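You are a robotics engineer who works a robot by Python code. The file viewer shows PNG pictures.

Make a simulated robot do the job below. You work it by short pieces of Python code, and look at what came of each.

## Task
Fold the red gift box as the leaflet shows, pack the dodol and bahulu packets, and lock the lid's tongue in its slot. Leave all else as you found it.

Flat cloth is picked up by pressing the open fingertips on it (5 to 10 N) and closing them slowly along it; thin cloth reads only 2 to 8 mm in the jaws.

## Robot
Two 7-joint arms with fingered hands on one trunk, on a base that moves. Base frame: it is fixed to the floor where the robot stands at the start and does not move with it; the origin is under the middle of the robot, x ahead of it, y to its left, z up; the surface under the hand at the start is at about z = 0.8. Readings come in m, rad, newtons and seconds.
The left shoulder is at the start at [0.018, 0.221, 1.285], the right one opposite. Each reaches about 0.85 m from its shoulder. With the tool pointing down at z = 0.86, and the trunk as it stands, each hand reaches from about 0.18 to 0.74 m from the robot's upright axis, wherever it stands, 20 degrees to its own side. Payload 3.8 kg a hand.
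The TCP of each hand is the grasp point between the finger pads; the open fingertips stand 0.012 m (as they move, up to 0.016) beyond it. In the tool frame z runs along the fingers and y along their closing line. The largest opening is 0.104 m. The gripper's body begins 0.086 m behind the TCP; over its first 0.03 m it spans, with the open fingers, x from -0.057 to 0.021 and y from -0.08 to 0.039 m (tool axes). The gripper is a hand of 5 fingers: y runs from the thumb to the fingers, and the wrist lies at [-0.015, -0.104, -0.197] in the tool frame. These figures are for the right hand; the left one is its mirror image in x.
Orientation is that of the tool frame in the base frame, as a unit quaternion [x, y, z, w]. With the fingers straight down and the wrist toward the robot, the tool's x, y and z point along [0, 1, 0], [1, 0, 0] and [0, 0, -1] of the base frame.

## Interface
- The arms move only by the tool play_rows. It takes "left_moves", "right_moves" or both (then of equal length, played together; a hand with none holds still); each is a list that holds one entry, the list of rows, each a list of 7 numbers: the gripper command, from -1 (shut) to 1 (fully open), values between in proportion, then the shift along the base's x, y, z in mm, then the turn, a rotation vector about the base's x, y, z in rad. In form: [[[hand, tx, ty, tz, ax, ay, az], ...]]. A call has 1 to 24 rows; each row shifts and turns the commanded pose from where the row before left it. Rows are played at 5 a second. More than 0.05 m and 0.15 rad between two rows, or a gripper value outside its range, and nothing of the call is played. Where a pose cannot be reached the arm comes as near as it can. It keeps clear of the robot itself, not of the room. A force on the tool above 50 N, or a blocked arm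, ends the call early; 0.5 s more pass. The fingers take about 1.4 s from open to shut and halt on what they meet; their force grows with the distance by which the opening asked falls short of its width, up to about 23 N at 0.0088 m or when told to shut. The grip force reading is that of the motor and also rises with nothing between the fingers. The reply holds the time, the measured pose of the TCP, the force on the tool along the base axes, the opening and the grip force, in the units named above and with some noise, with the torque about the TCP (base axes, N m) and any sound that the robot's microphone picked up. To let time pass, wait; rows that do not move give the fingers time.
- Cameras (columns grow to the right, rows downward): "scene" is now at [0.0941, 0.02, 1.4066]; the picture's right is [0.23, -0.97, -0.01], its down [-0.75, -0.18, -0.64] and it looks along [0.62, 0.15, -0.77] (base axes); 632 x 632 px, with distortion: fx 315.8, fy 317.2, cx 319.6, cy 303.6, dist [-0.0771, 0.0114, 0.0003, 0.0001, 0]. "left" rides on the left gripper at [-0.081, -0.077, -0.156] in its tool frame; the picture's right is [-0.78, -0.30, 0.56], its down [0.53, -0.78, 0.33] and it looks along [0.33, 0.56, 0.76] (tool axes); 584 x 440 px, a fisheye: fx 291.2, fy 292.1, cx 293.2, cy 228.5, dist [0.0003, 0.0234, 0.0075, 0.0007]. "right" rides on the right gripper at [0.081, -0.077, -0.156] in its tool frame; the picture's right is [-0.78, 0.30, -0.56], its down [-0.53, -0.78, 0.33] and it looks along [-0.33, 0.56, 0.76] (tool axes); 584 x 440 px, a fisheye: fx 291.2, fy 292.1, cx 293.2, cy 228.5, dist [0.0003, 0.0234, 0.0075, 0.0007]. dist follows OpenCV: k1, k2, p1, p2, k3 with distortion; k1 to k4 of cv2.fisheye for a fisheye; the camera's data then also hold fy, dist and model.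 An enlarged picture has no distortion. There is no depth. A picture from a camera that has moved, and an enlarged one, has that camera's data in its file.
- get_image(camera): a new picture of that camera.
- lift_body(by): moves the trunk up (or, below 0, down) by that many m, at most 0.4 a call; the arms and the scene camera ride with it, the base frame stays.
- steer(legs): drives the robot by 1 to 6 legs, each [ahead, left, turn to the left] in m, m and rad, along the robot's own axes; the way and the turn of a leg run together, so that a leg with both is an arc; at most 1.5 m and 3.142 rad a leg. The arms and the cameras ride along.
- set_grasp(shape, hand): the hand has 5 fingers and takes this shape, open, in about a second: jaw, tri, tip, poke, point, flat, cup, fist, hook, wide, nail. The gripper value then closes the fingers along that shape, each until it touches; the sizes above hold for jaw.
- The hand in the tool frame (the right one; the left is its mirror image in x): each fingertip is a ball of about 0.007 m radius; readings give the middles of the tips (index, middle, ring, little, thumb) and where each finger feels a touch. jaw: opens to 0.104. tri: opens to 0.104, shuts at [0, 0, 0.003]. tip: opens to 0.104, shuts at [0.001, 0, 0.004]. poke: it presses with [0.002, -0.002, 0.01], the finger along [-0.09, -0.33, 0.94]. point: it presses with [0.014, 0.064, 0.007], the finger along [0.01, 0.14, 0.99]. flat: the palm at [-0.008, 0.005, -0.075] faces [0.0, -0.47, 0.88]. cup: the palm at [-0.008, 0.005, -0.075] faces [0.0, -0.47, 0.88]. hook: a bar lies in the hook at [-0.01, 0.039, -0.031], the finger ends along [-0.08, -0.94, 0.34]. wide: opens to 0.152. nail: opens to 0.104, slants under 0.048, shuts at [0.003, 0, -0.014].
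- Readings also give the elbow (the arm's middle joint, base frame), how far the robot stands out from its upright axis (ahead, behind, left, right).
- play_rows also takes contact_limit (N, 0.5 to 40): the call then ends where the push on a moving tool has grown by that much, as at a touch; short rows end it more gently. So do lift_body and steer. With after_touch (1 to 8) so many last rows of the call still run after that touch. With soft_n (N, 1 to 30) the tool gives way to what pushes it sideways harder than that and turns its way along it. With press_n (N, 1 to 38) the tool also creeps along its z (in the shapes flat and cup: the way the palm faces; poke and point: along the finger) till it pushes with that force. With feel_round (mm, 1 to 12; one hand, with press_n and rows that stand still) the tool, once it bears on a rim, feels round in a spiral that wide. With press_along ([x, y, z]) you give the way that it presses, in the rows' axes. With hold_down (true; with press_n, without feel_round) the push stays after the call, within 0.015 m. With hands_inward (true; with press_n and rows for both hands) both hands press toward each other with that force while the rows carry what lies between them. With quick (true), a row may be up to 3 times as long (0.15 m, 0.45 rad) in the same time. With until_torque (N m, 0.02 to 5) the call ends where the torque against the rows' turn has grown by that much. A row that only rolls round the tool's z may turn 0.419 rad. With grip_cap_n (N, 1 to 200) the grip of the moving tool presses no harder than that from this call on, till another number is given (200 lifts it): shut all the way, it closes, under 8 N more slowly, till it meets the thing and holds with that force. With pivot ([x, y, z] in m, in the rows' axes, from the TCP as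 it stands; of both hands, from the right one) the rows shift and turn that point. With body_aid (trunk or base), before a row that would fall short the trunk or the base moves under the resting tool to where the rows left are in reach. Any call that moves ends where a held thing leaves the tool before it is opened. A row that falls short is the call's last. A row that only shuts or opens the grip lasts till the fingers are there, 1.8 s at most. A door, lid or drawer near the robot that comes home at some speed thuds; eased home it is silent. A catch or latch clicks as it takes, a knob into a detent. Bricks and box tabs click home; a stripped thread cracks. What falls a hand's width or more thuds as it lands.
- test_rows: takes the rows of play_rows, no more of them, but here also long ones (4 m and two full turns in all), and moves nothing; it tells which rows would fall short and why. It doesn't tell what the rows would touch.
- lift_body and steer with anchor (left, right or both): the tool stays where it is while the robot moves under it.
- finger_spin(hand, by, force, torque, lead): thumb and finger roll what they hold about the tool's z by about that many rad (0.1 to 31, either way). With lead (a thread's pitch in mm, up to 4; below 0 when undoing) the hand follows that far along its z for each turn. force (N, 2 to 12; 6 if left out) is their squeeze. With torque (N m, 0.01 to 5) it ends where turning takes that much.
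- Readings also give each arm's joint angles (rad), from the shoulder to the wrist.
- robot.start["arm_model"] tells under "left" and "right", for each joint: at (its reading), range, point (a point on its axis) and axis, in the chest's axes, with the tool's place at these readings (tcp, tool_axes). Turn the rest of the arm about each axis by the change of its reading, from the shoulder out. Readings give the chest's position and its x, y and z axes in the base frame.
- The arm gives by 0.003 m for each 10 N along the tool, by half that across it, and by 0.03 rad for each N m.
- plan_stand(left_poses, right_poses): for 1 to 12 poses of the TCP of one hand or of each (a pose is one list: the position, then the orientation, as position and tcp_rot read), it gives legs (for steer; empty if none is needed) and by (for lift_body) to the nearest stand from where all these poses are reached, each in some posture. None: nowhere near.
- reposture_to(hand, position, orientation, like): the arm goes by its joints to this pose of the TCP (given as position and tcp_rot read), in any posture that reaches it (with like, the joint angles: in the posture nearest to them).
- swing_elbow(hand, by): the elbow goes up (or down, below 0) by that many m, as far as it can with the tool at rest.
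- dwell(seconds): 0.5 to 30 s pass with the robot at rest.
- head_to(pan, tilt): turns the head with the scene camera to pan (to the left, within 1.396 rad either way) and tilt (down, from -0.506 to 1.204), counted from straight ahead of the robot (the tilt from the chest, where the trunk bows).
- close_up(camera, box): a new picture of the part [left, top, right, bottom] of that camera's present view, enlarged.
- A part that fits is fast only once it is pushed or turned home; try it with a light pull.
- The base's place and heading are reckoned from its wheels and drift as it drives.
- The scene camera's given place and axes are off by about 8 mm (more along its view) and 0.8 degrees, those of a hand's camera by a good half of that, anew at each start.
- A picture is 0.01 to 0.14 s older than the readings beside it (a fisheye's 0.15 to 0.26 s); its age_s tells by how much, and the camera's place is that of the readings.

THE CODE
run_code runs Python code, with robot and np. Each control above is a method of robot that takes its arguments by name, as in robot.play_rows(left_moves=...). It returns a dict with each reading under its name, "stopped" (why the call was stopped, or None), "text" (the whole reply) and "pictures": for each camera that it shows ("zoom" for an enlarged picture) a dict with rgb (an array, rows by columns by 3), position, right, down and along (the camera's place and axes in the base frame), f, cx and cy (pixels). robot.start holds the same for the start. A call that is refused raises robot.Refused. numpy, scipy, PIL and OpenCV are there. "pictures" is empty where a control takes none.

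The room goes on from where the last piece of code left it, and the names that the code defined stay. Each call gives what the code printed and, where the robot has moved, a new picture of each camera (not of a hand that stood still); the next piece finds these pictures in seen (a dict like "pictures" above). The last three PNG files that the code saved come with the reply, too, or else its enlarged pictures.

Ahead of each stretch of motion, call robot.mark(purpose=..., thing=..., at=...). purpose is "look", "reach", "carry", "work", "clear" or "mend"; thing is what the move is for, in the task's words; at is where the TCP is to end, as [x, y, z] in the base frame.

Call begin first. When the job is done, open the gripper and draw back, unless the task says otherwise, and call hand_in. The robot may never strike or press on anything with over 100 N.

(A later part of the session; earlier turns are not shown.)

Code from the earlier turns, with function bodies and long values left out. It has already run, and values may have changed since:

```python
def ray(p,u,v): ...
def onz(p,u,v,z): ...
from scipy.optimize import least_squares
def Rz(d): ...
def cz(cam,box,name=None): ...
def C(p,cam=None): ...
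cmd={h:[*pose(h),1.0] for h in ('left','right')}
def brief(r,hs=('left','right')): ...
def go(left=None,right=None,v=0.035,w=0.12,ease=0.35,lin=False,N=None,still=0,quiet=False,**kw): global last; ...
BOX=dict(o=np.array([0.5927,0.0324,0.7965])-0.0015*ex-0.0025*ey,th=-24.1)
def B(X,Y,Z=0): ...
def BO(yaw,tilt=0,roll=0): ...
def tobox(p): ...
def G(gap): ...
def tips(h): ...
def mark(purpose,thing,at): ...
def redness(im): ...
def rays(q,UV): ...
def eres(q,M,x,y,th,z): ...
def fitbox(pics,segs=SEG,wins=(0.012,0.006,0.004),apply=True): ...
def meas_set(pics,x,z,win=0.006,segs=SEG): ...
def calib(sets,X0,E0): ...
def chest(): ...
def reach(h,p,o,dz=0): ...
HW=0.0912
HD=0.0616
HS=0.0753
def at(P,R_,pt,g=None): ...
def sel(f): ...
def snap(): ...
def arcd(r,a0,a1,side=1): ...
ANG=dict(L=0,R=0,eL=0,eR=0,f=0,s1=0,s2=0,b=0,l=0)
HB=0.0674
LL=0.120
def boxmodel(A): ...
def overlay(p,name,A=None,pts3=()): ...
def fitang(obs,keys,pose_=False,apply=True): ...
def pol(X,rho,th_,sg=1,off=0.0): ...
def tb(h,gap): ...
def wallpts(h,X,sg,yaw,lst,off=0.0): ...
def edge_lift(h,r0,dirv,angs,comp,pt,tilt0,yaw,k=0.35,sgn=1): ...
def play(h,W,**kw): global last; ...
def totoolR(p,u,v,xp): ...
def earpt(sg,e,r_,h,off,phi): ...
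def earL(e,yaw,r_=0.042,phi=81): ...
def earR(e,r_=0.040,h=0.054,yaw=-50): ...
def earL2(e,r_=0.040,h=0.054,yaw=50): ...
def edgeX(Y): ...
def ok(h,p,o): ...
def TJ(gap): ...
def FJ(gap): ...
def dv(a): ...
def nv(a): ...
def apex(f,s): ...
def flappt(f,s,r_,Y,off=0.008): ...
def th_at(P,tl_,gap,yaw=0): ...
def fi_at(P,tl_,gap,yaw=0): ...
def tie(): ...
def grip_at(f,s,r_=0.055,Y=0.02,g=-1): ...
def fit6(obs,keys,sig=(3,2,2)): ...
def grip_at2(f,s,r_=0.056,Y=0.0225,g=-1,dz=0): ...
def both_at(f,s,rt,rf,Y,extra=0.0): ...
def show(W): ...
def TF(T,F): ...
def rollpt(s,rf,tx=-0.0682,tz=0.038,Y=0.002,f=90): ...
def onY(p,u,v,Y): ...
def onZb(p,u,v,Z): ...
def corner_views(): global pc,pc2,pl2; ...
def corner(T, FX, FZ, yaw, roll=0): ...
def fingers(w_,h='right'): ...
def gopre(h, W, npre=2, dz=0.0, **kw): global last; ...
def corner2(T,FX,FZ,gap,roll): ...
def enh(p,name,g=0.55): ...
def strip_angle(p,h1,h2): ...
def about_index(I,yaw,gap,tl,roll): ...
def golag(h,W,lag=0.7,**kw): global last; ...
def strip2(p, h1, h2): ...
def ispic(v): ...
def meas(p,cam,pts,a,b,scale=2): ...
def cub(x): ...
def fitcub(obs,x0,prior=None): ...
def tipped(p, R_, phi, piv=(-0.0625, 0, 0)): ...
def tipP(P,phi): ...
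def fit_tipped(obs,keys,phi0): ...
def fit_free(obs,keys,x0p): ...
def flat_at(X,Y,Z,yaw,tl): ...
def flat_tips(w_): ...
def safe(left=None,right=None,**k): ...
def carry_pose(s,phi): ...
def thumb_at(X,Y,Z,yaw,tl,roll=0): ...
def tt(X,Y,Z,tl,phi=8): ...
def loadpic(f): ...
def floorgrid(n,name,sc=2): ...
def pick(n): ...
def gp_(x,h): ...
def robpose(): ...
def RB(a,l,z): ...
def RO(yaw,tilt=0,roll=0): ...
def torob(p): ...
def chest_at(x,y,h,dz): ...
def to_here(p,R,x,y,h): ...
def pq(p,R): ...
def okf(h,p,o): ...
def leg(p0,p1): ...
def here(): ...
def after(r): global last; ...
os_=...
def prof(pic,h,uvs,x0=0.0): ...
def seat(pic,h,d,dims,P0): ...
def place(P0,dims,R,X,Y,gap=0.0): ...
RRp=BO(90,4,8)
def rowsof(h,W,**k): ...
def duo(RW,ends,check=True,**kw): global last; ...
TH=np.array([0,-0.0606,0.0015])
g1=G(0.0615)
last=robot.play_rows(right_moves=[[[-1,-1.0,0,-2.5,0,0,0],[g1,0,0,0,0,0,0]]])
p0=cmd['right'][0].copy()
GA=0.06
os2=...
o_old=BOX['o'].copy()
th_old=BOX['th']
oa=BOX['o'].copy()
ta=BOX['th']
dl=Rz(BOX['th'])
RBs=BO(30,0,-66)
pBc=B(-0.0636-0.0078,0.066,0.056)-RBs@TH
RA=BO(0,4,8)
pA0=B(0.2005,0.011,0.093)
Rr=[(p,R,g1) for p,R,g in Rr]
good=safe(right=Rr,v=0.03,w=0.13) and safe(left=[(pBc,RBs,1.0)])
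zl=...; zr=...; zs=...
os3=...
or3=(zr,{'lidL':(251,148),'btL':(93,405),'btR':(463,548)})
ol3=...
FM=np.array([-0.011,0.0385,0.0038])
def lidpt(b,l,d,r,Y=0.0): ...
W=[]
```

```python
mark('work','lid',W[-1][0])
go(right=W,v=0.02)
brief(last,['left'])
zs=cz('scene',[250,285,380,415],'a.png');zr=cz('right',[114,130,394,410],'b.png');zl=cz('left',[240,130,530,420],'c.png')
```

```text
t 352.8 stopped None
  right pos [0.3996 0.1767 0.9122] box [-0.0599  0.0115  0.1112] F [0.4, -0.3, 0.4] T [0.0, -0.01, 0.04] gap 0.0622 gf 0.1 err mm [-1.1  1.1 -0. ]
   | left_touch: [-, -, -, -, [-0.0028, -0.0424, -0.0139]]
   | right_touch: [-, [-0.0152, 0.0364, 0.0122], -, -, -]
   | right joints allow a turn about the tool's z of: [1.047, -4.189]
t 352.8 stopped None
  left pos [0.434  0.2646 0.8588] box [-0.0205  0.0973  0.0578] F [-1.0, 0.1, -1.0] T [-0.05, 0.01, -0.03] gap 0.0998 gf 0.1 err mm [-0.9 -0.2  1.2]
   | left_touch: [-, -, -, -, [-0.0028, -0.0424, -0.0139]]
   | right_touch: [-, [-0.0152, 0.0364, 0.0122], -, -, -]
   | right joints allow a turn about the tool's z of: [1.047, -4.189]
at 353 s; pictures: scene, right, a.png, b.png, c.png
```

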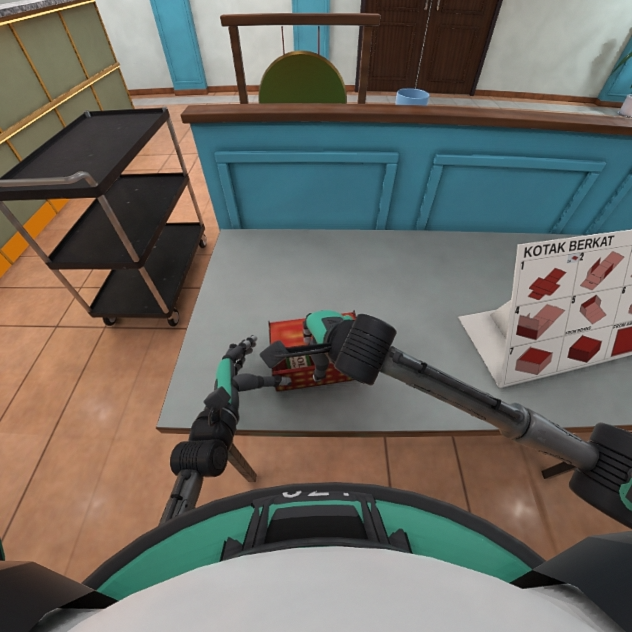

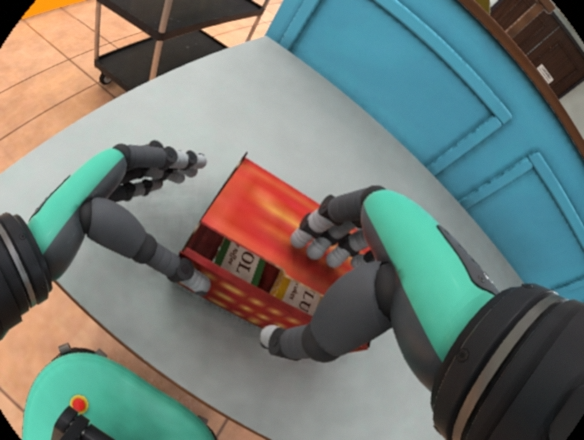

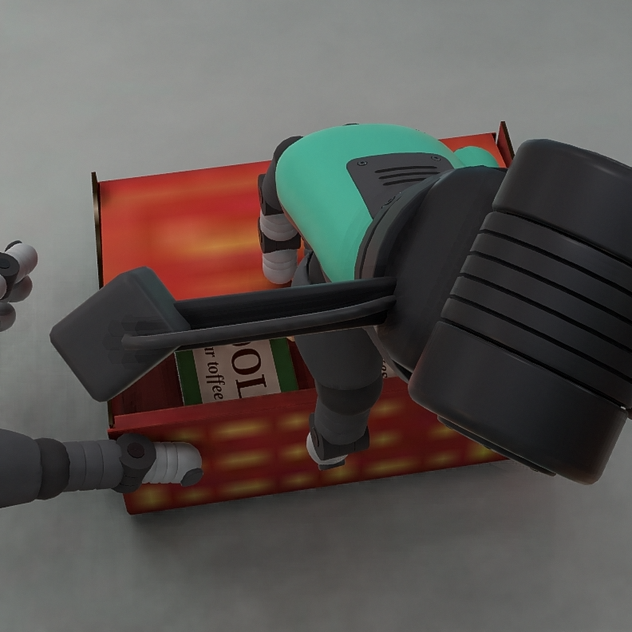

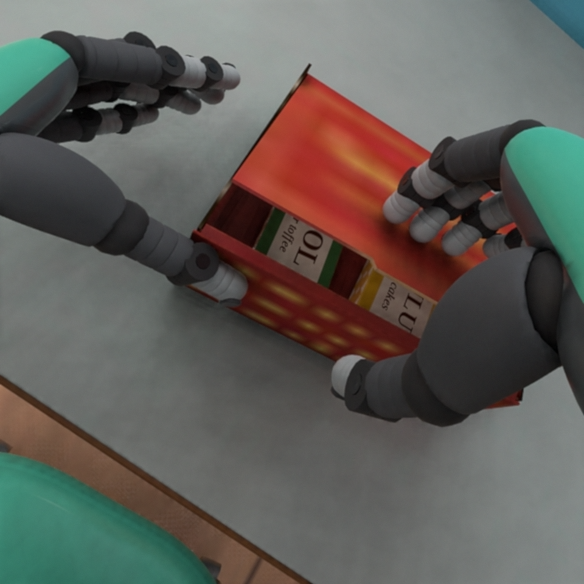

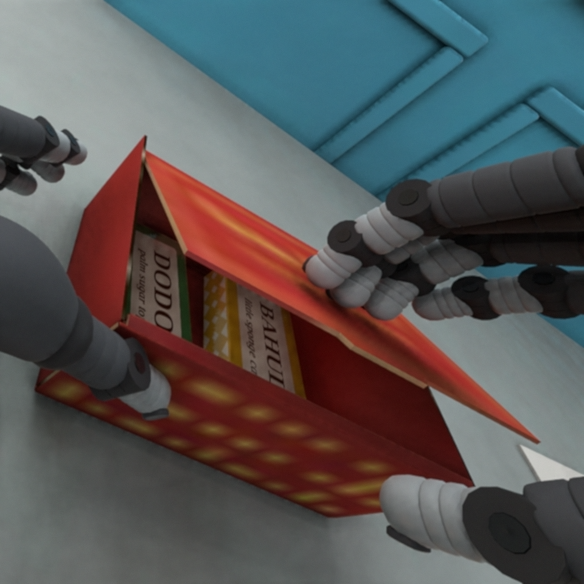

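```python
zs0,zr0,zl0=zs,zr,zl
a1=cz('scene',[258,300,358,400],'a.png');b1=cz('right',[170,145,320,295],'b.png');c1=cz('left',[370,240,520,390],'c.png')
```

```text
at 353 s; pictures: a.png, b.png, c.png
```

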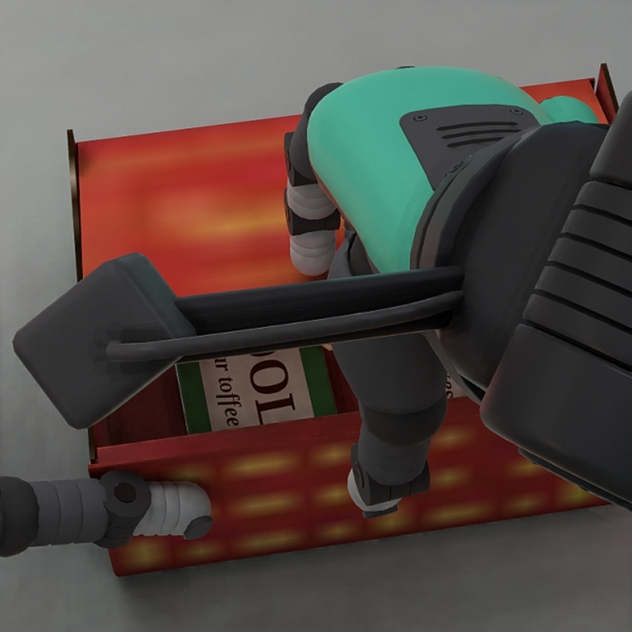

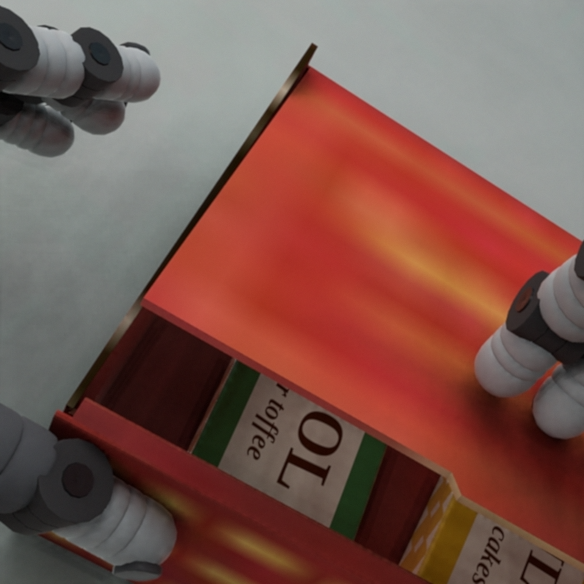

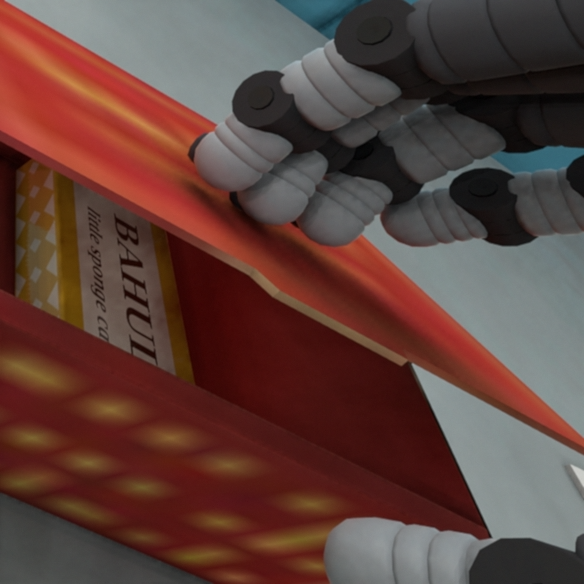

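```python
def model2(b,l,A=None):
    A=dict(ANG if A is None else A);A['b']=b;A['l']=l;P=boxmodel(A)
    c,s=np.cos(np.radians(b+l)),np.sin(np.radians(b+l));u=np.array([c,0,s]);n=np.array([s,0,-c])
    cb,sb=np.cos(np.radians(b)),np.sin(np.radians(b));nb=np.array([sb,0,-cb])
    for k,sg in (('L',1),('R',-1)):
        q=P['bt'+k].copy();q[1]=sg*0.0882
        P['lr'+k]=q+n*0.0006+nb*0.0003
        P['lid'+k]=q+u*LL
        P['tb0'+k]=q+u*LL;P['tb0'+k][1]=sg*0.0205
        P['tg'+k]=q+u*(LL+0.0045);P['tg'+k][1]=sg*0.018
    return P
def fit2(obs,b0,l0,sig=2.0,verbose=True):
    n=len(obs)
    def f(x):
        P=model2(x[0],x[1]);o=np.array([x[2],x[3],0.801]);Q=Rz(x[4]);out=[]
        for i,(p,d) in enumerate(obs):
            q=C(p);t=x[5+3*i:8+3*i]/1000
            for k,uv in d.items():
                oo,dd=ray(q,*uv);v=o+Q@P[k]-oo-t;out+=list((v-dd*(v@dd))*1000/0.6)
        return np.r_[out,x[5:]/sig]
    s=least_squares(f,np.r_[b0,l0,BOX['o'][:2],BOX['th'],np.zeros(3*n)],x_scale='jac')
    if verbose: print('b,l',s.x[:2].round(1),'box',s.x[2:5].round(4),'cam',s.x[5:].round(1),'res',(np.linalg.norm(s.fun[:-3*n].reshape(-1,3),axis=1)*0.6).round(1))
    return s.x
O1=(a1,{'tbL':(70,130),'tbR':(604,64),'lrL':(78,142),'lrR':(593,79),'ftL':(89,466),'bfL':(117,577)})
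O2=(b1,{'tbL':(314,44),'lrL':(311,67),'lidL':(142,302),'tb0L':(451,477),'tgL':(459,499),'ftL':(54,412)})
O3=(zl0,{'tbL':(145,135),'lrL':(148,151),'lidL':(186,255),'lidR':(540,441),'tb0L':(340,337),'tgL':(348,346),'tgR':(424,388),'ftL':(113,327),'bfL':(36,390),'bfR':(331,518)})
for o in ([O1],[O2],[O3],[O1,O2,O3]): x=fit2(o,88,72)
BOX['o'][:2]=x[2:4];BOX['th']=x[4];dl=Rz(BOX['th'])
P=model2(*x[:2]);print({k:P[k].round(4) for k in ('lrL','lidL','tgL','stL','ftL','slL','tbL')})
print([tobox(t).round(4) for t in tips('right')]);print([tobox(t).round(4) for t in tips('left')])
```

```text
b,l [  89.9 -270.2] box [0.4554 0.1654 1.5629] cam [ 0.   0.  -3.1] res [0.7 0.6 0.4 0.6 0.2 0.9]
b,l [89.6 69.7] box [0.4545 0.1659 1.1695] cam [0.  0.  0.7] res [0.8 0.5 1.1 0.4 0.3 0.8]
b,l [87.9 72.2] box [0.4592 0.1663 1.0839] cam [-0.  -0.  -0.8] res [2.6 4.2 1.1 1.7 0.4 1.3 0.4 4.  0.2 1. ]
b,l [88.8 71.1] box [0.4567 0.1659 1.2957] cam [ 1.2  0.4 -2.2  1.9  0.1  1.  -3.1 -0.5 -0.6] res [0.8 1.4 0.8 0.8 0.1 1.  0.9 1.  0.9 0.2 0.1 0.9 2.4 4.4 0.7 1.6 0.1 1.7 0.8 4.  0.3 1.3]
{'lrL': array([0.0635, 0.0882, 0.0692]), 'lidL': array([-0.0496,  0.0882,  0.11  ]), 'tgL': array([-0.0539,  0.018 ,  0.1116]), 'stL': array([-0.059 ,  0.0887,  0.0803]), 'ftL': array([-0.0629,  0.0912,  0.0796]), 'slL': array([-0.0588,  0.0223,  0.0703]), 'tbL': array([0.0616, 0.0906, 0.0766])}
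[array([-0.0186,  0.02  ,  0.1092]), array([-0.019 ,  0.0019,  0.1075]), array([-0.0177, -0.014 ,  0.1094]), array([-0.0164, -0.0311,  0.1183]), array([-0.0946,  0.0109,  0.107 ])]
[array([0.0321, 0.1259, 0.062 ]), array([0.0286, 0.1313, 0.0461]), array([0.0238, 0.1392, 0.0327]), array([0.0076, 0.156 , 0.0266]), array([-0.0709,  0.0669,  0.0581])]
at 353 s; pictures: none, as the robot has not moved
```

```python
BOX['o'][:2]=[0.4555,0.1657];BOX['th']=1.35;dl=Rz(BOX['th'])
Ft=tips('right')[1];pc=cmd['right'][0].copy();Rc=cmd['right'][1].copy()
F0=lidpt(89.7,69.8,0.0895,0.008);print(tobox(F0),tobox(Ft))
W=[]
for b,l,d in [(86,78,0.089),(82.5,86.5,0.0884),(81.5,94.5,0.0875)]:
    W.append((pc+lidpt(b,l,d,0.008)-F0,Rc,None));print(tobox(lidpt(b,l,d,0.008)).round(4))
if safe(right=W,N=5):
    mark('work','lid',W[-1][0])
    go(right=W,N=5,still=2)
    a1=cz('scene',[258,300,358,400],'a.png');b1=cz('right',[170,145,320,295],'b.png');c1=cz('left',[290,260,500,420],'c.png')
```

```text
[-0.0191 -0.      0.1075] [-0.0178  0.0021  0.1075]
[-0.017  -0.      0.1008]
[-0.0149  0.      0.0928]
[-0.0152 -0.      0.082 ]
t 354.3 stopped None
  right pos [0.4049 0.1767 0.8887] box [-0.0503  0.0122  0.0877] F [-0.1, -1.4, 4.3] T [-0.05, -0.22, -0.04] gap 0.0622 gf 0.1 err mm [0.3 1.  2. ]
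   | left_mean force: [-0.09, -0.35, 0.45]
   | right_mean force: [0.03, -0.79, 4.91]
   | right_touch: [-, [-0.0145, 0.0351, 0.0116], -, -, -]
   | right joints allow a turn about the tool's z of: [1.222, -4.189]
at 354 s; pictures: scene, right, a.png, b.png, c.png
```

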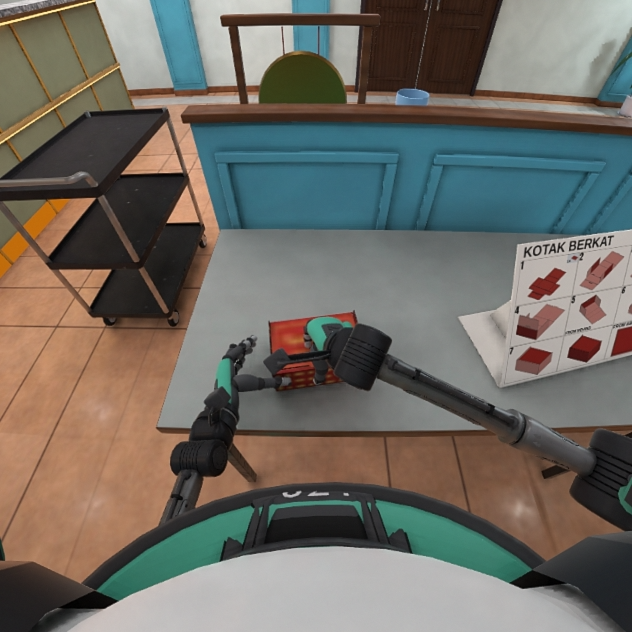

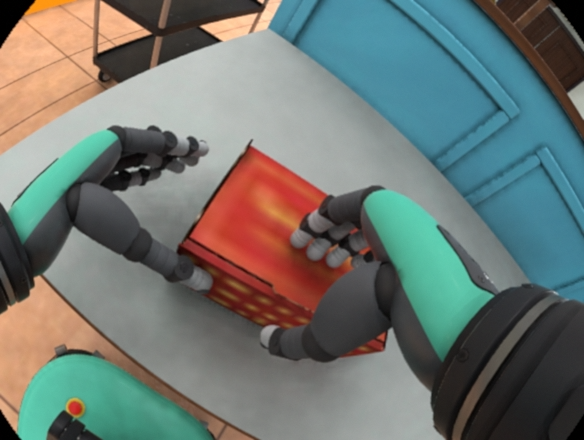

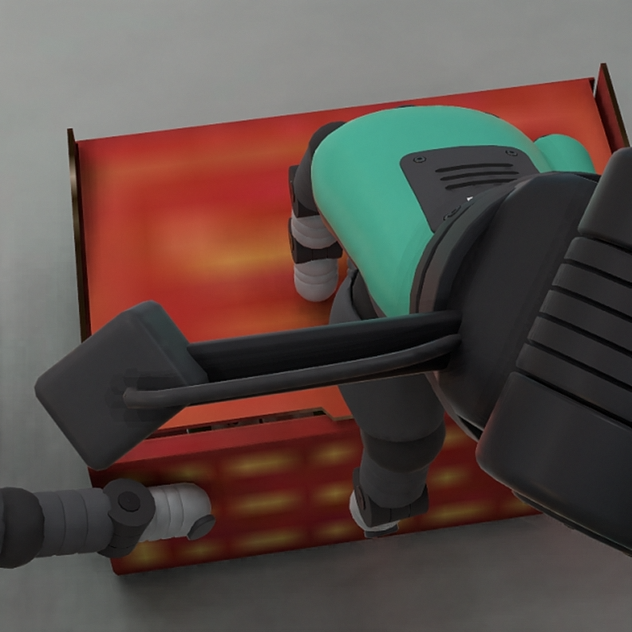

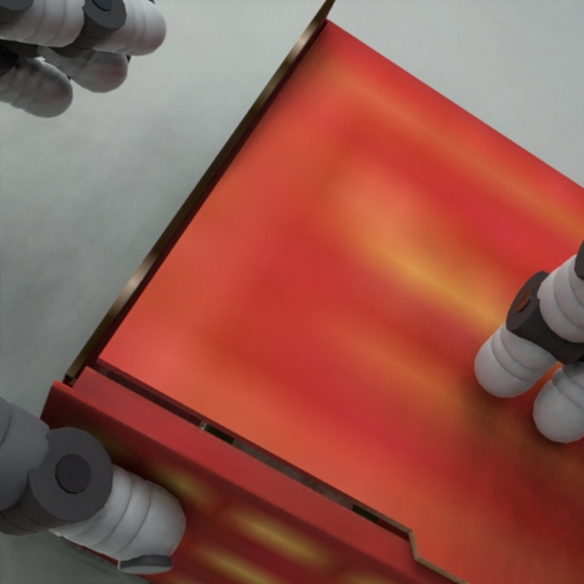

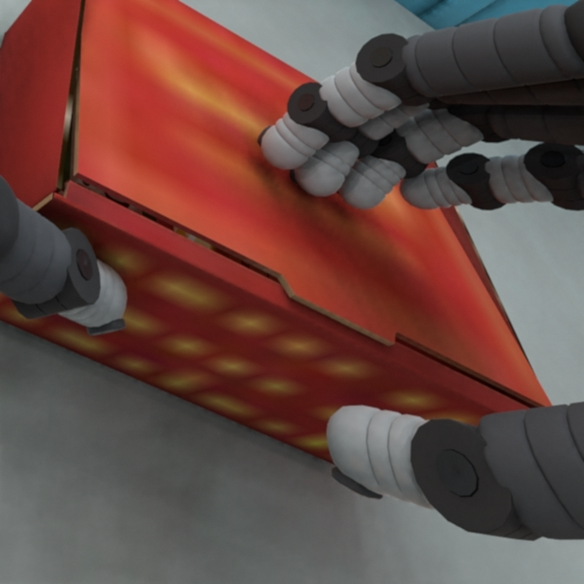

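```python
pc=cmd['right'][0].copy()
mark('mend','lid',pc+dl@[0.007,0,0])
go(right=[(pc+dl@[0.0075,0,-0.0003],Rc,None)],N=4,lin=True,still=2)
a1=cz('scene',[258,300,358,400],'a.png');b1=cz('right',[170,145,320,295],'b.png');c1=cz('left',[290,260,500,420],'c.png')
```

```text
t 356.1 stopped None
  right pos [0.411  0.176  0.8857] box [-0.0442  0.0113  0.0847] F [0.9, -0.1, 0.8] T [-0.03, -0.04, 0.02] gap 0.0629 gf 0.0 err mm [-1.1  0.2 -0.7]
   | left_mean force: [-0.31, -0.21, 0.32]
   | right_mean force: [0.01, 0.2, 0.7]
   | right_touch: [-, [-0.0161, 0.038, 0.0119], -, -, -]
   | right joints allow a turn about the tool's z of: [1.222, -4.014]
at 356 s; pictures: scene, right, a.png, b.png, c.png
```

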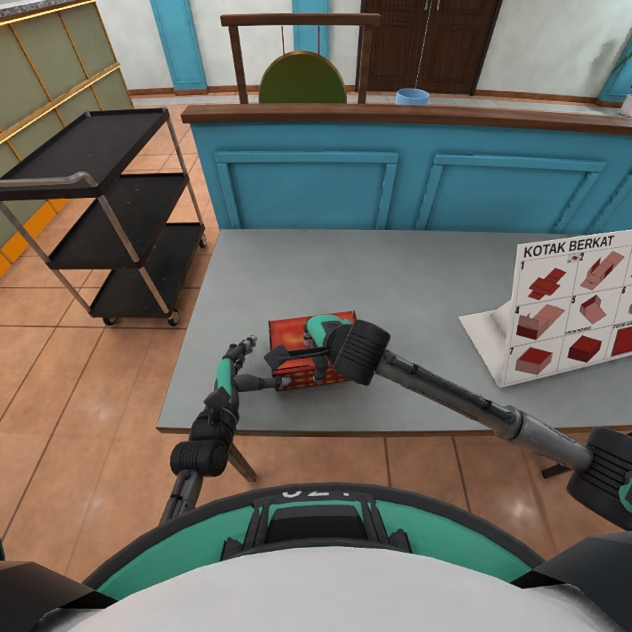

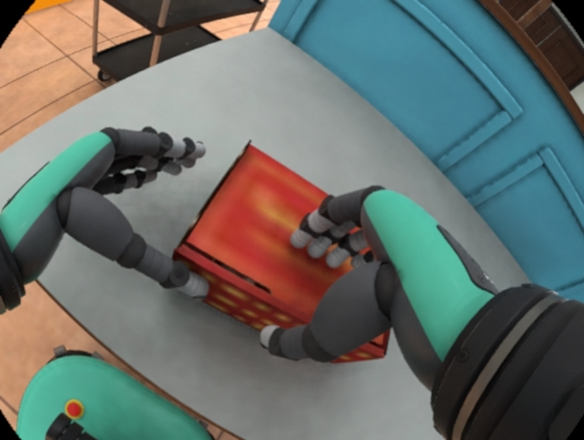

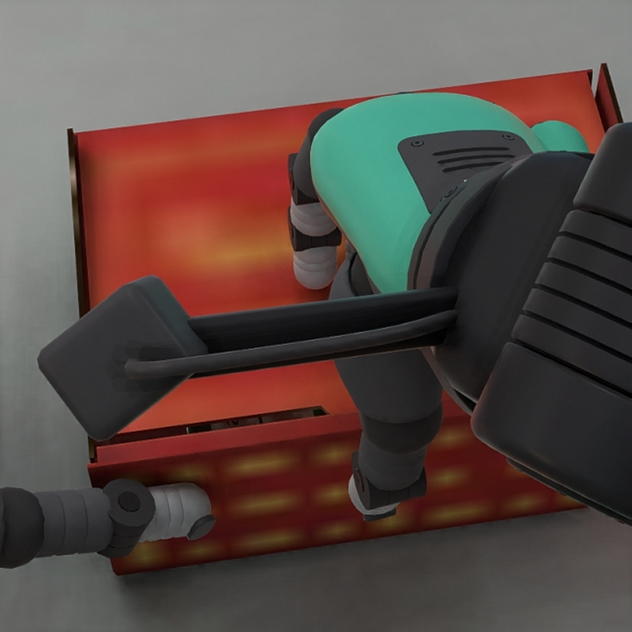

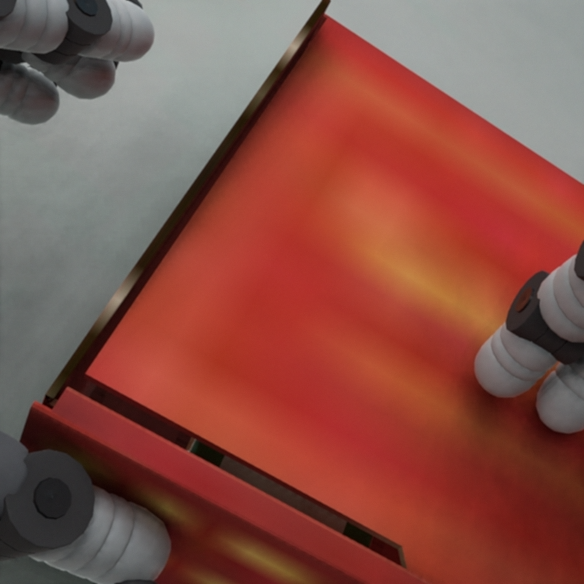

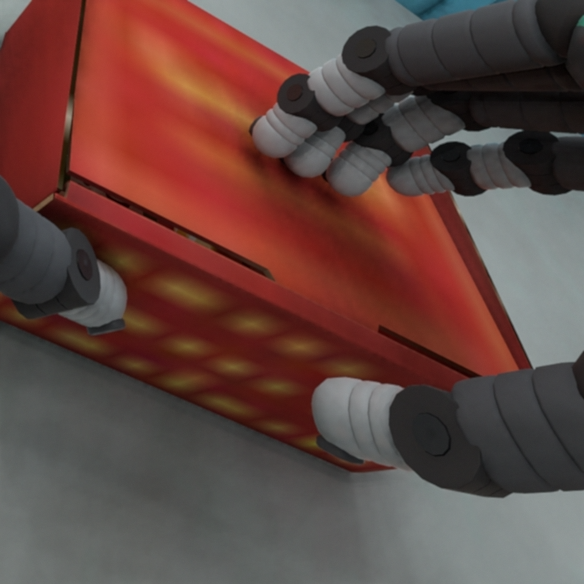

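```python
pc=cmd['right'][0].copy()
mark('work','tongue',pc+dl@[-0.007,0,-0.0045])
go(right=[(pc+dl@[-0.007,0,-0.0045],Rc,None)],N=6,lin=True,ease=0,still=2)
a1=cz('scene',[258,300,358,400],'a.png');b1=cz('right',[170,145,320,295],'b.png');c1=cz('left',[290,260,500,420],'c.png')
```

```text
t 357.9 stopped None
  right pos [0.4039 0.1767 0.8825] box [-0.0513  0.0122  0.0815] F [-0.5, -0.6, 1.6] T [-0.06, -0.04, 0.01] gap 0.062 gf 0.0 err mm [-1.2  1.   0.6]
   | left_mean force: [-0.25, -0.33, 0.24]
   | right_mean force: [0.02, -0.03, 1.12]
   | right_touch: [-, [-0.016, 0.036, 0.0117], -, -, -]
   | right joints allow a turn about the tool's z of: [1.222, -4.189]
   | heard: click
at 358 s; pictures: scene, right, a.png, b.png, c.png
```

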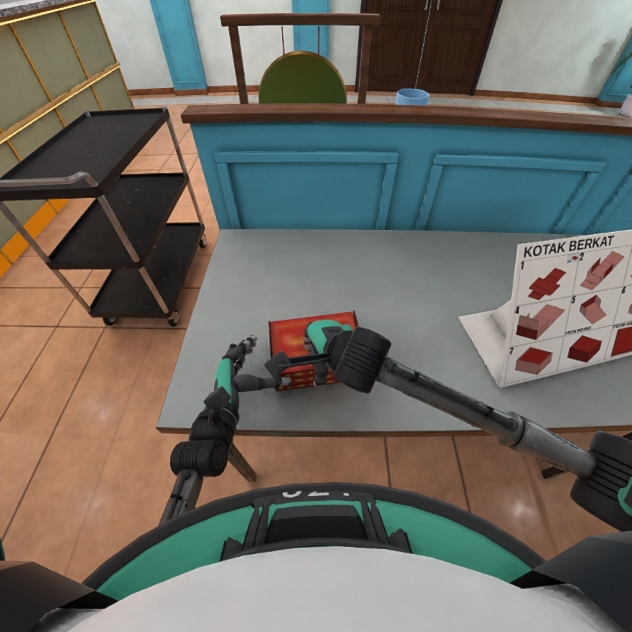

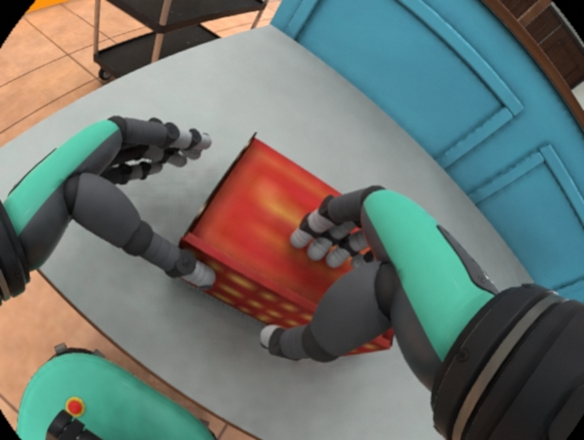

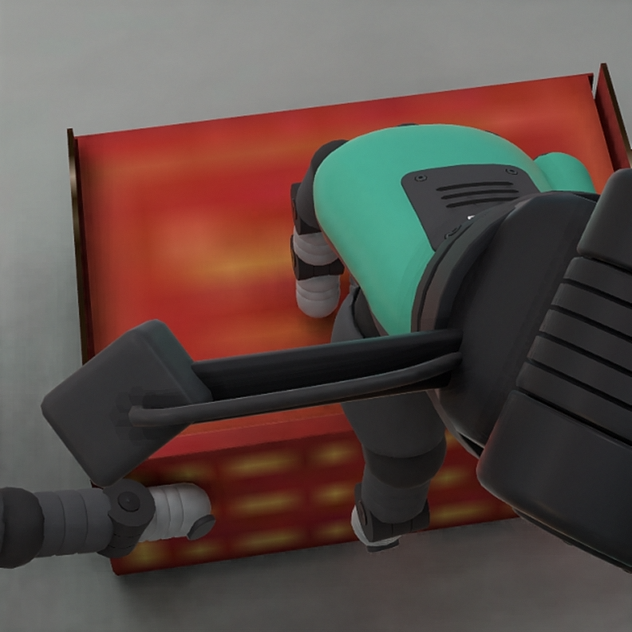

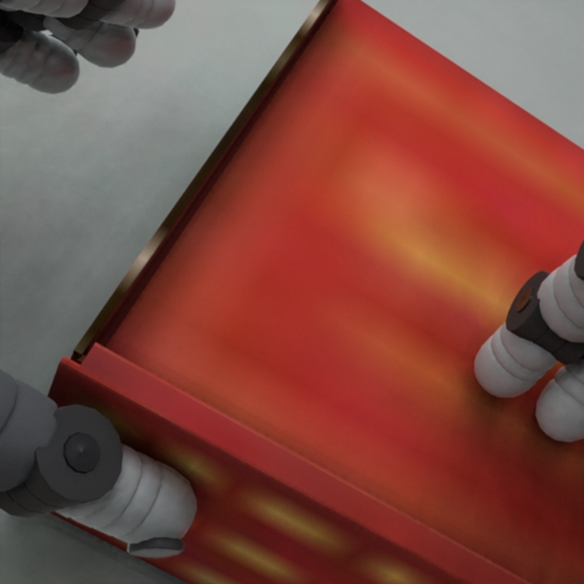

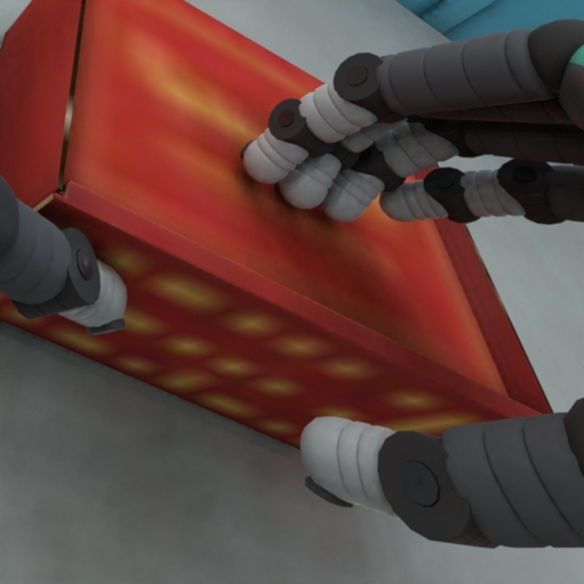

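```python
pc=cmd['right'][0].copy()
mark('work','tongue',pc+dl@[-0.005,0,-0.0012])
go(right=[(pc+dl@[-0.002,0,-0.001],Rc,None),(pc+dl@[-0.005,0,-0.0012],Rc,None)],N=4,lin=True,ease=0,still=2)
a1=cz('scene',[258,300,358,400],'a.png');b1=cz('right',[170,120,320,270],'b.png');c1=cz('left',[280,200,500,420],'c.png')
```

```text
t 359.2 stopped None
  right pos [0.4001 0.1766 0.8808] box [-0.0551  0.0122  0.0798] F [0.9, 0.1, 3.1] T [-0.03, -0.11, -0.04] gap 0.0631 gf 0.0 err mm [-0.   1.   0.1]
   | left_mean force: [-0.08, -0.09, 0.25]
   | right_mean force: [0.8, -1.02, 3.16]
   | right_touch: [-, [-0.0148, 0.0386, 0.0113], -, -, -]
   | right joints allow a turn about the tool's z of: [1.222, -4.189]
at 359 s; pictures: scene, right, a.png, b.png, c.png
```

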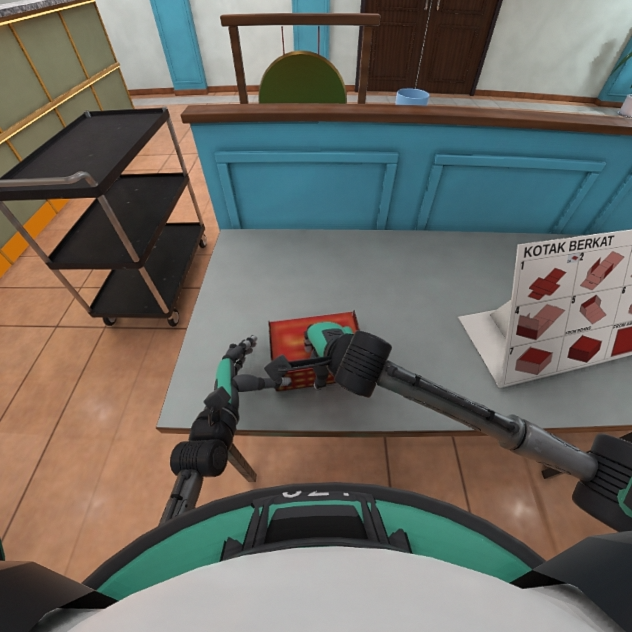

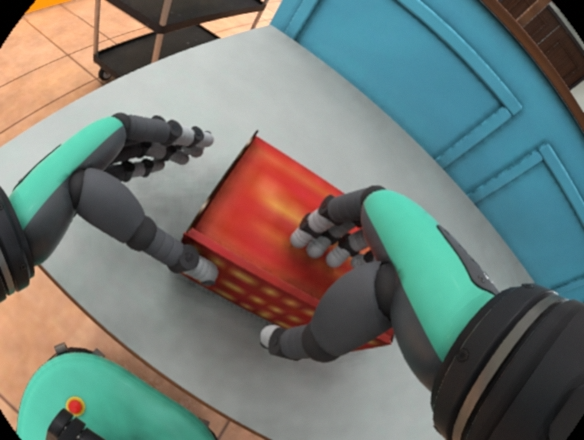

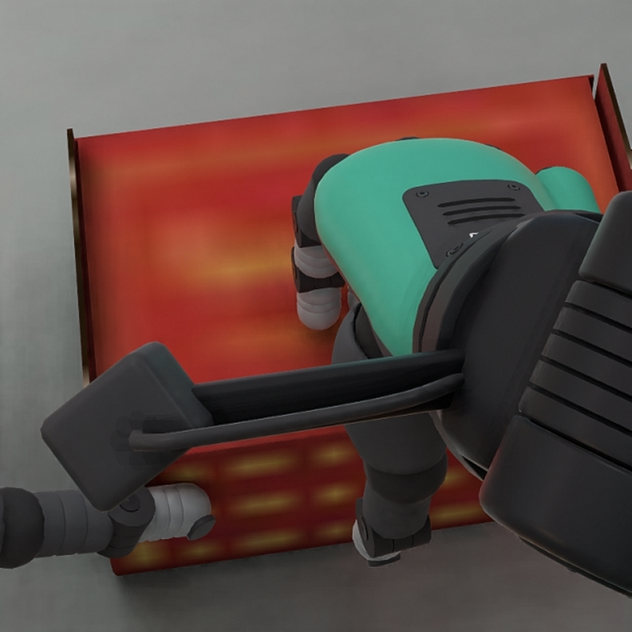

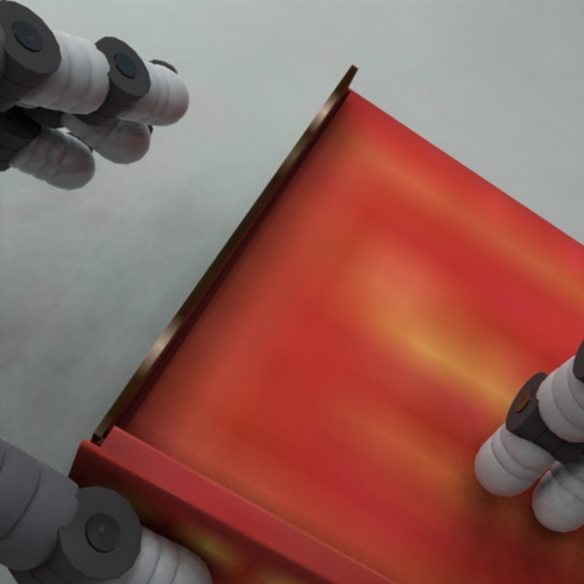

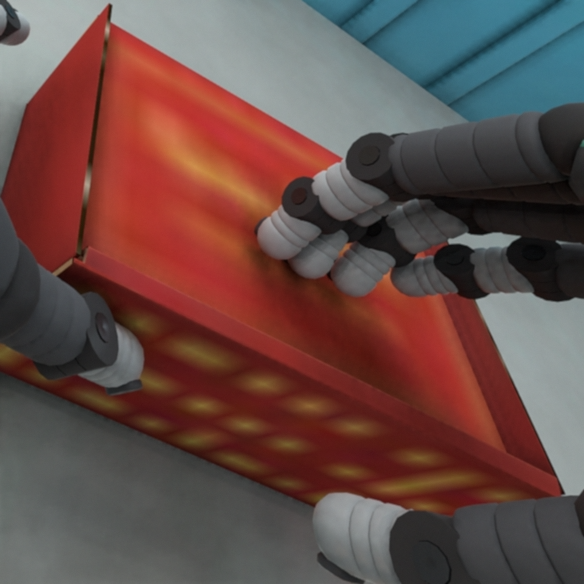

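```python
pc=cmd['right'][0].copy();pl=cmd['left'][0].copy();Rl=cmd['left'][1].copy();gr=cmd['right'][2]
Rr=[(pc+dl@[0.002,-0.003,0.035],Rc,gr),(B(0.0,-0.06,0.17),BO(3,0,4),0.7),(B(0.06,-0.13,0.19),BO(5,0,0),1.0)]
L=[(pl+dl@[-0.012,0.03,0.012],Rl,1.0),(B(-0.03,0.21,0.14),BO(15,0,-45),1.0)]
if safe(left=L,right=Rr,v=0.025):
    aR,eR=rowsof('right',Rr,v=0.025)
    aR=[[gr,0,0,2.0,0,0,0],[gr,0,0,5.0,0,0,0],[aR[0][0],aR[0][1],aR[0][2],aR[0][3]-7.0]+aR[0][4:]]+aR[1:]
    aL,eL=rowsof('left',L,N=len(aR)-3)
    print(np.round(aR[:4],1))
    mark('clear','lid',Rr[-1][0])
    duo({'right':aR,'left':[[1.0,0,0,0,0,0,0]]*3+aL},{'left':eL,'right':eR})
    a1=cz('scene',[262,300,378,400],'a.png')
```

```text
[[ 0.2  0.   0.   2.   0.   0.   0. ]
 [ 0.2  0.   0.   5.   0.   0.   0. ]
 [ 0.2  0.6 -0.9 11.9  0.   0.   0. ]
 [ 0.2  1.9 -2.6 18.6 -0.   0.   0. ]]
t 362.1 stopped None
  right pos [0.5188 0.0366 0.9902] box [ 0.0602 -0.1306  0.1892] F [0.3, -0.2, 0.3] T [0.02, -0.01, 0.0] gap 0.0997 gf 0.1 err mm [ 0.3 -0.5 -0.8]
  left pos [0.421  0.3742 0.9421] box [-0.0296  0.2093  0.1411] F [-0.1, 0.4, 0.3] T [-0.02, 0.01, 0.01] gap 0.0992 gf 0.1 err mm [ 0.4 -0.7  1.1]
   | left joints allow a turn about the tool's z of: [5.76, -1.396]
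   | right joints allow a turn about the tool's z of: [1.047, -3.491]
at 362 s; pictures: scene, right, left, a.png
```

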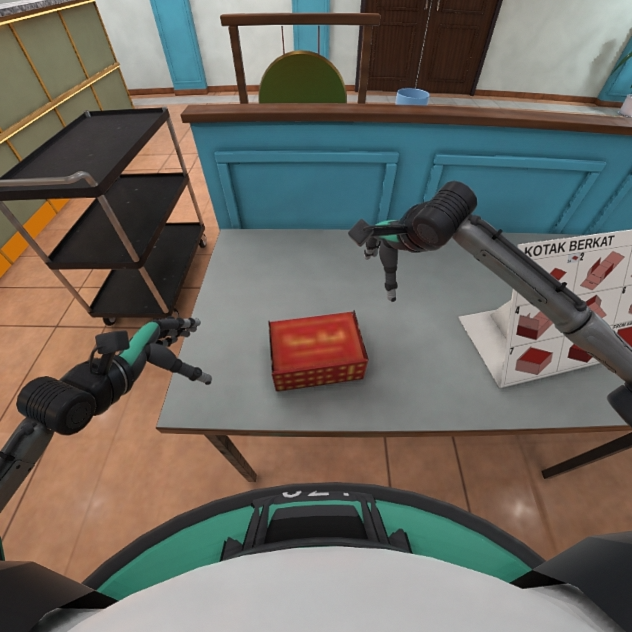

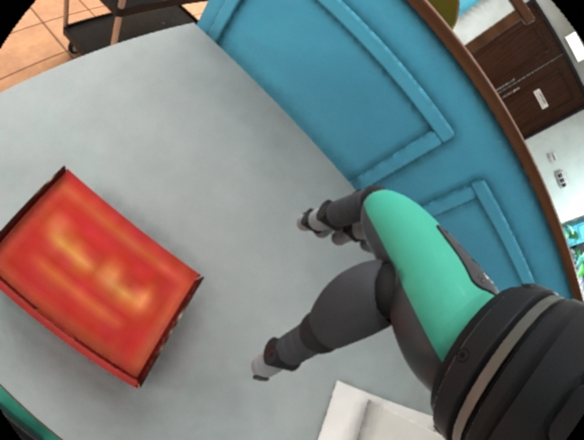

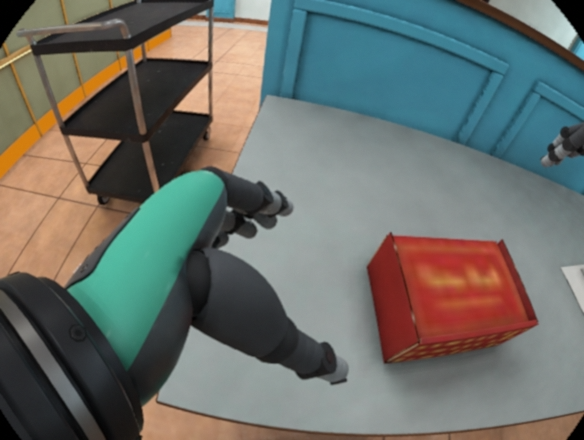

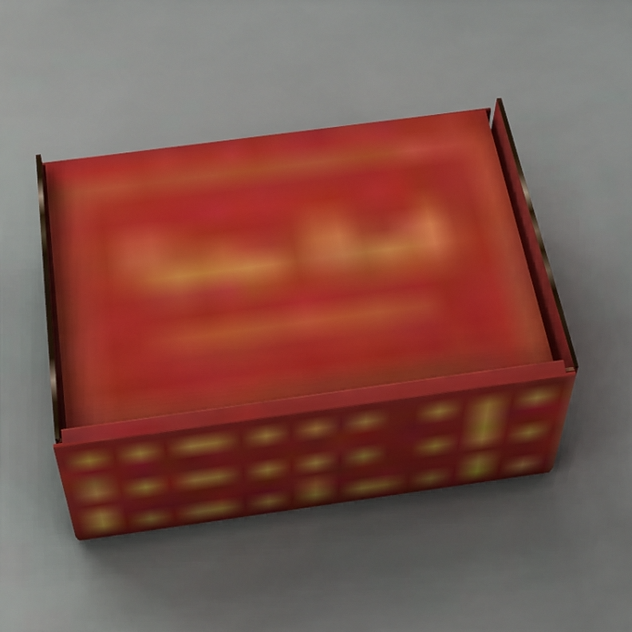

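```python
s_a=cz('scene',[258,300,358,400])
last=robot.dwell(seconds=4);print([l for l in last['text'].split('\n') if 'heard' in l],last['left_finger_gap'],last['right_finger_gap'])
s_b=cz('scene',[258,300,358,400],'a.png')
def edge(p,u):
    im=p['rgb'].astype(float);red=(im[:,u-3:u+4,0]-im[:,u-3:u+4,1]).mean(1);i=np.argmax(red>40);return i-(red[i]-40)/(red[i]-red[i-1])
print([round(edge(s_a,u),1) for u in (100,250,560)],[round(edge(s_b,u),1) for u in (100,250,560)])
b1=cz('right',[0,240,170,410],'b.png');c1=cz('left',[360,210,550,400],'c.png')
sc=dict(robot.get_image(camera='scene')['pictures']['scene']);sc['cam']='scene'
print('leaflet FL',onz(C(sc),501,386,0.803).round(3),'BL',onz(C(sc),458,317,0.803).round(3),'table FL',onz(C(sc),157,428,0.801).round(3))
```

```text
[] 0.0992 0.0997
[np.float64(134.0), np.float64(115.5), np.float64(77.4)] [np.float64(133.8), np.float64(115.4), np.float64(77.2)]
leaflet FL [ 0.338 -0.214  0.803] BL [ 0.525 -0.194  0.803] table FL [0.344 0.49  0.801]
at 366 s; pictures: scene, a.png, b.png, c.png
```

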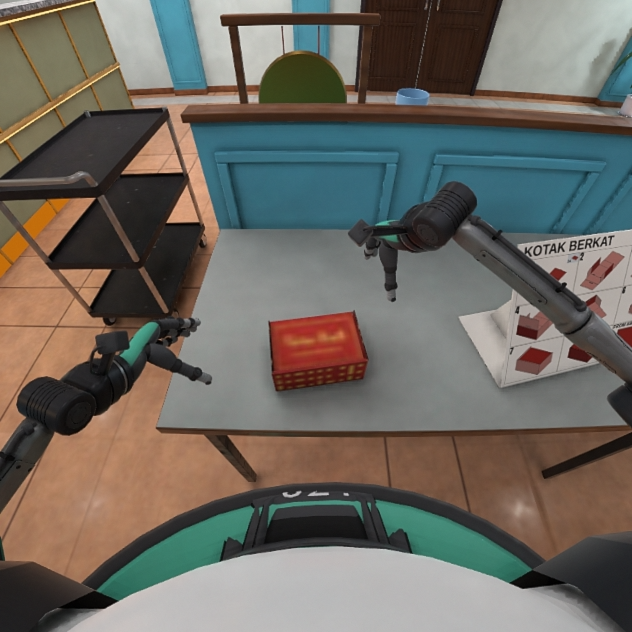

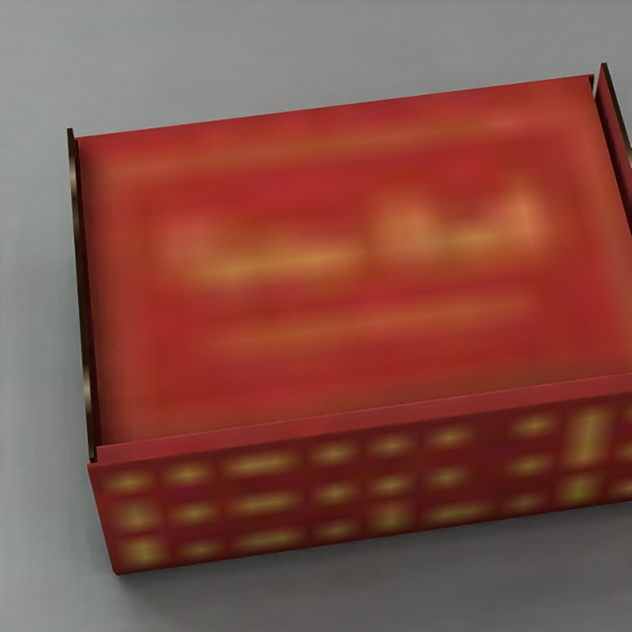

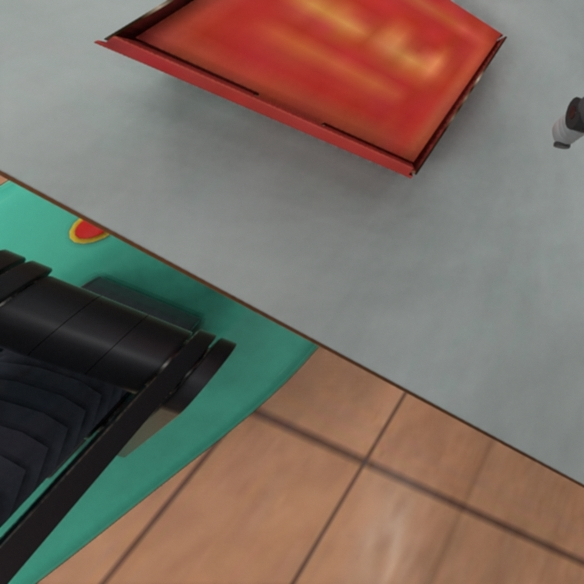

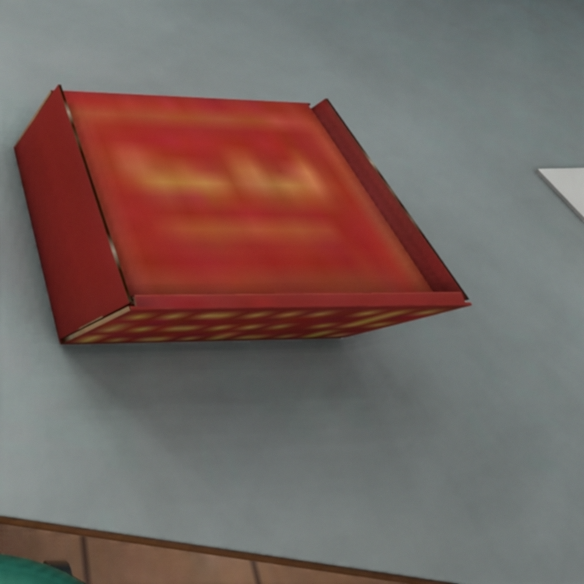

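```python
b2=cz('right',[25,295,125,385],'b.png')
os4=(s_b,{'tbL':(70,130),'tbR':(604,64),'lrL':(77,138),'lrR':(592,75),'ftL':(89,465),'bfL':(117,576)})
x=fit2([os4],88,92)
print(tobox(C(b2)['position']))
```

```text
b,l [88.5 89.7] box [0.4556 0.1655 1.5544] cam [ 0.   0.  -2.8] res [0.6 0.5 0.5 0.6 0.2 0.8]
[-0.0291 -0.0512  0.3544]
at 366 s; pictures: b.png
```

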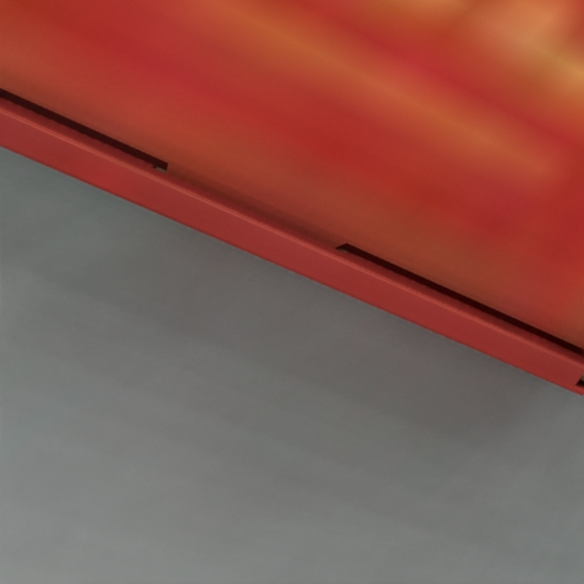

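```python
import cv2
def prof_edge(p,u0,u1,v0,v1):
    im=p['rgb'].astype(float);red=im[v0:v1,u0:u1,0]-im[v0:v1,u0:u1,1];return np.clip((red-15)/50,0,1).sum(0).mean()
def meas():
    out=[]
    for i in range(3):
        p=cz('scene',[258,300,358,400]);out.append([prof_edge(p,110,540,60,160),prof_edge(p,140,600,480,600)])
    return np.mean(out,0)
print('first',prof_edge(s_a,110,540,60,160),prof_edge(s_b,110,540,60,160))
m0=meas();last=robot.dwell(seconds=12);m1=meas();print(m0,m1,[l for l in last['text'].split('\n') if 'heard' in l])
b3=cz('right',[25,295,125,385],'b.png')
for uv in ((168,164),(165,171),(345,243),(336,249)): print(uv,tobox(onz(C(b2),*uv,0.801+0.0705)).round(4))
```

```text
first 53.137627906976746 53.32902325581396
[53.3256 40.6361] [53.3257 40.6305] []
(168, 164) [-0.0528  0.0197  0.0705]
(165, 171) [-0.0542  0.019   0.0705]
(345, 243) [-0.053  -0.0216  0.0705]
(336, 249) [-0.0548 -0.021   0.0705]
at 378 s; pictures: scene, b.png
```

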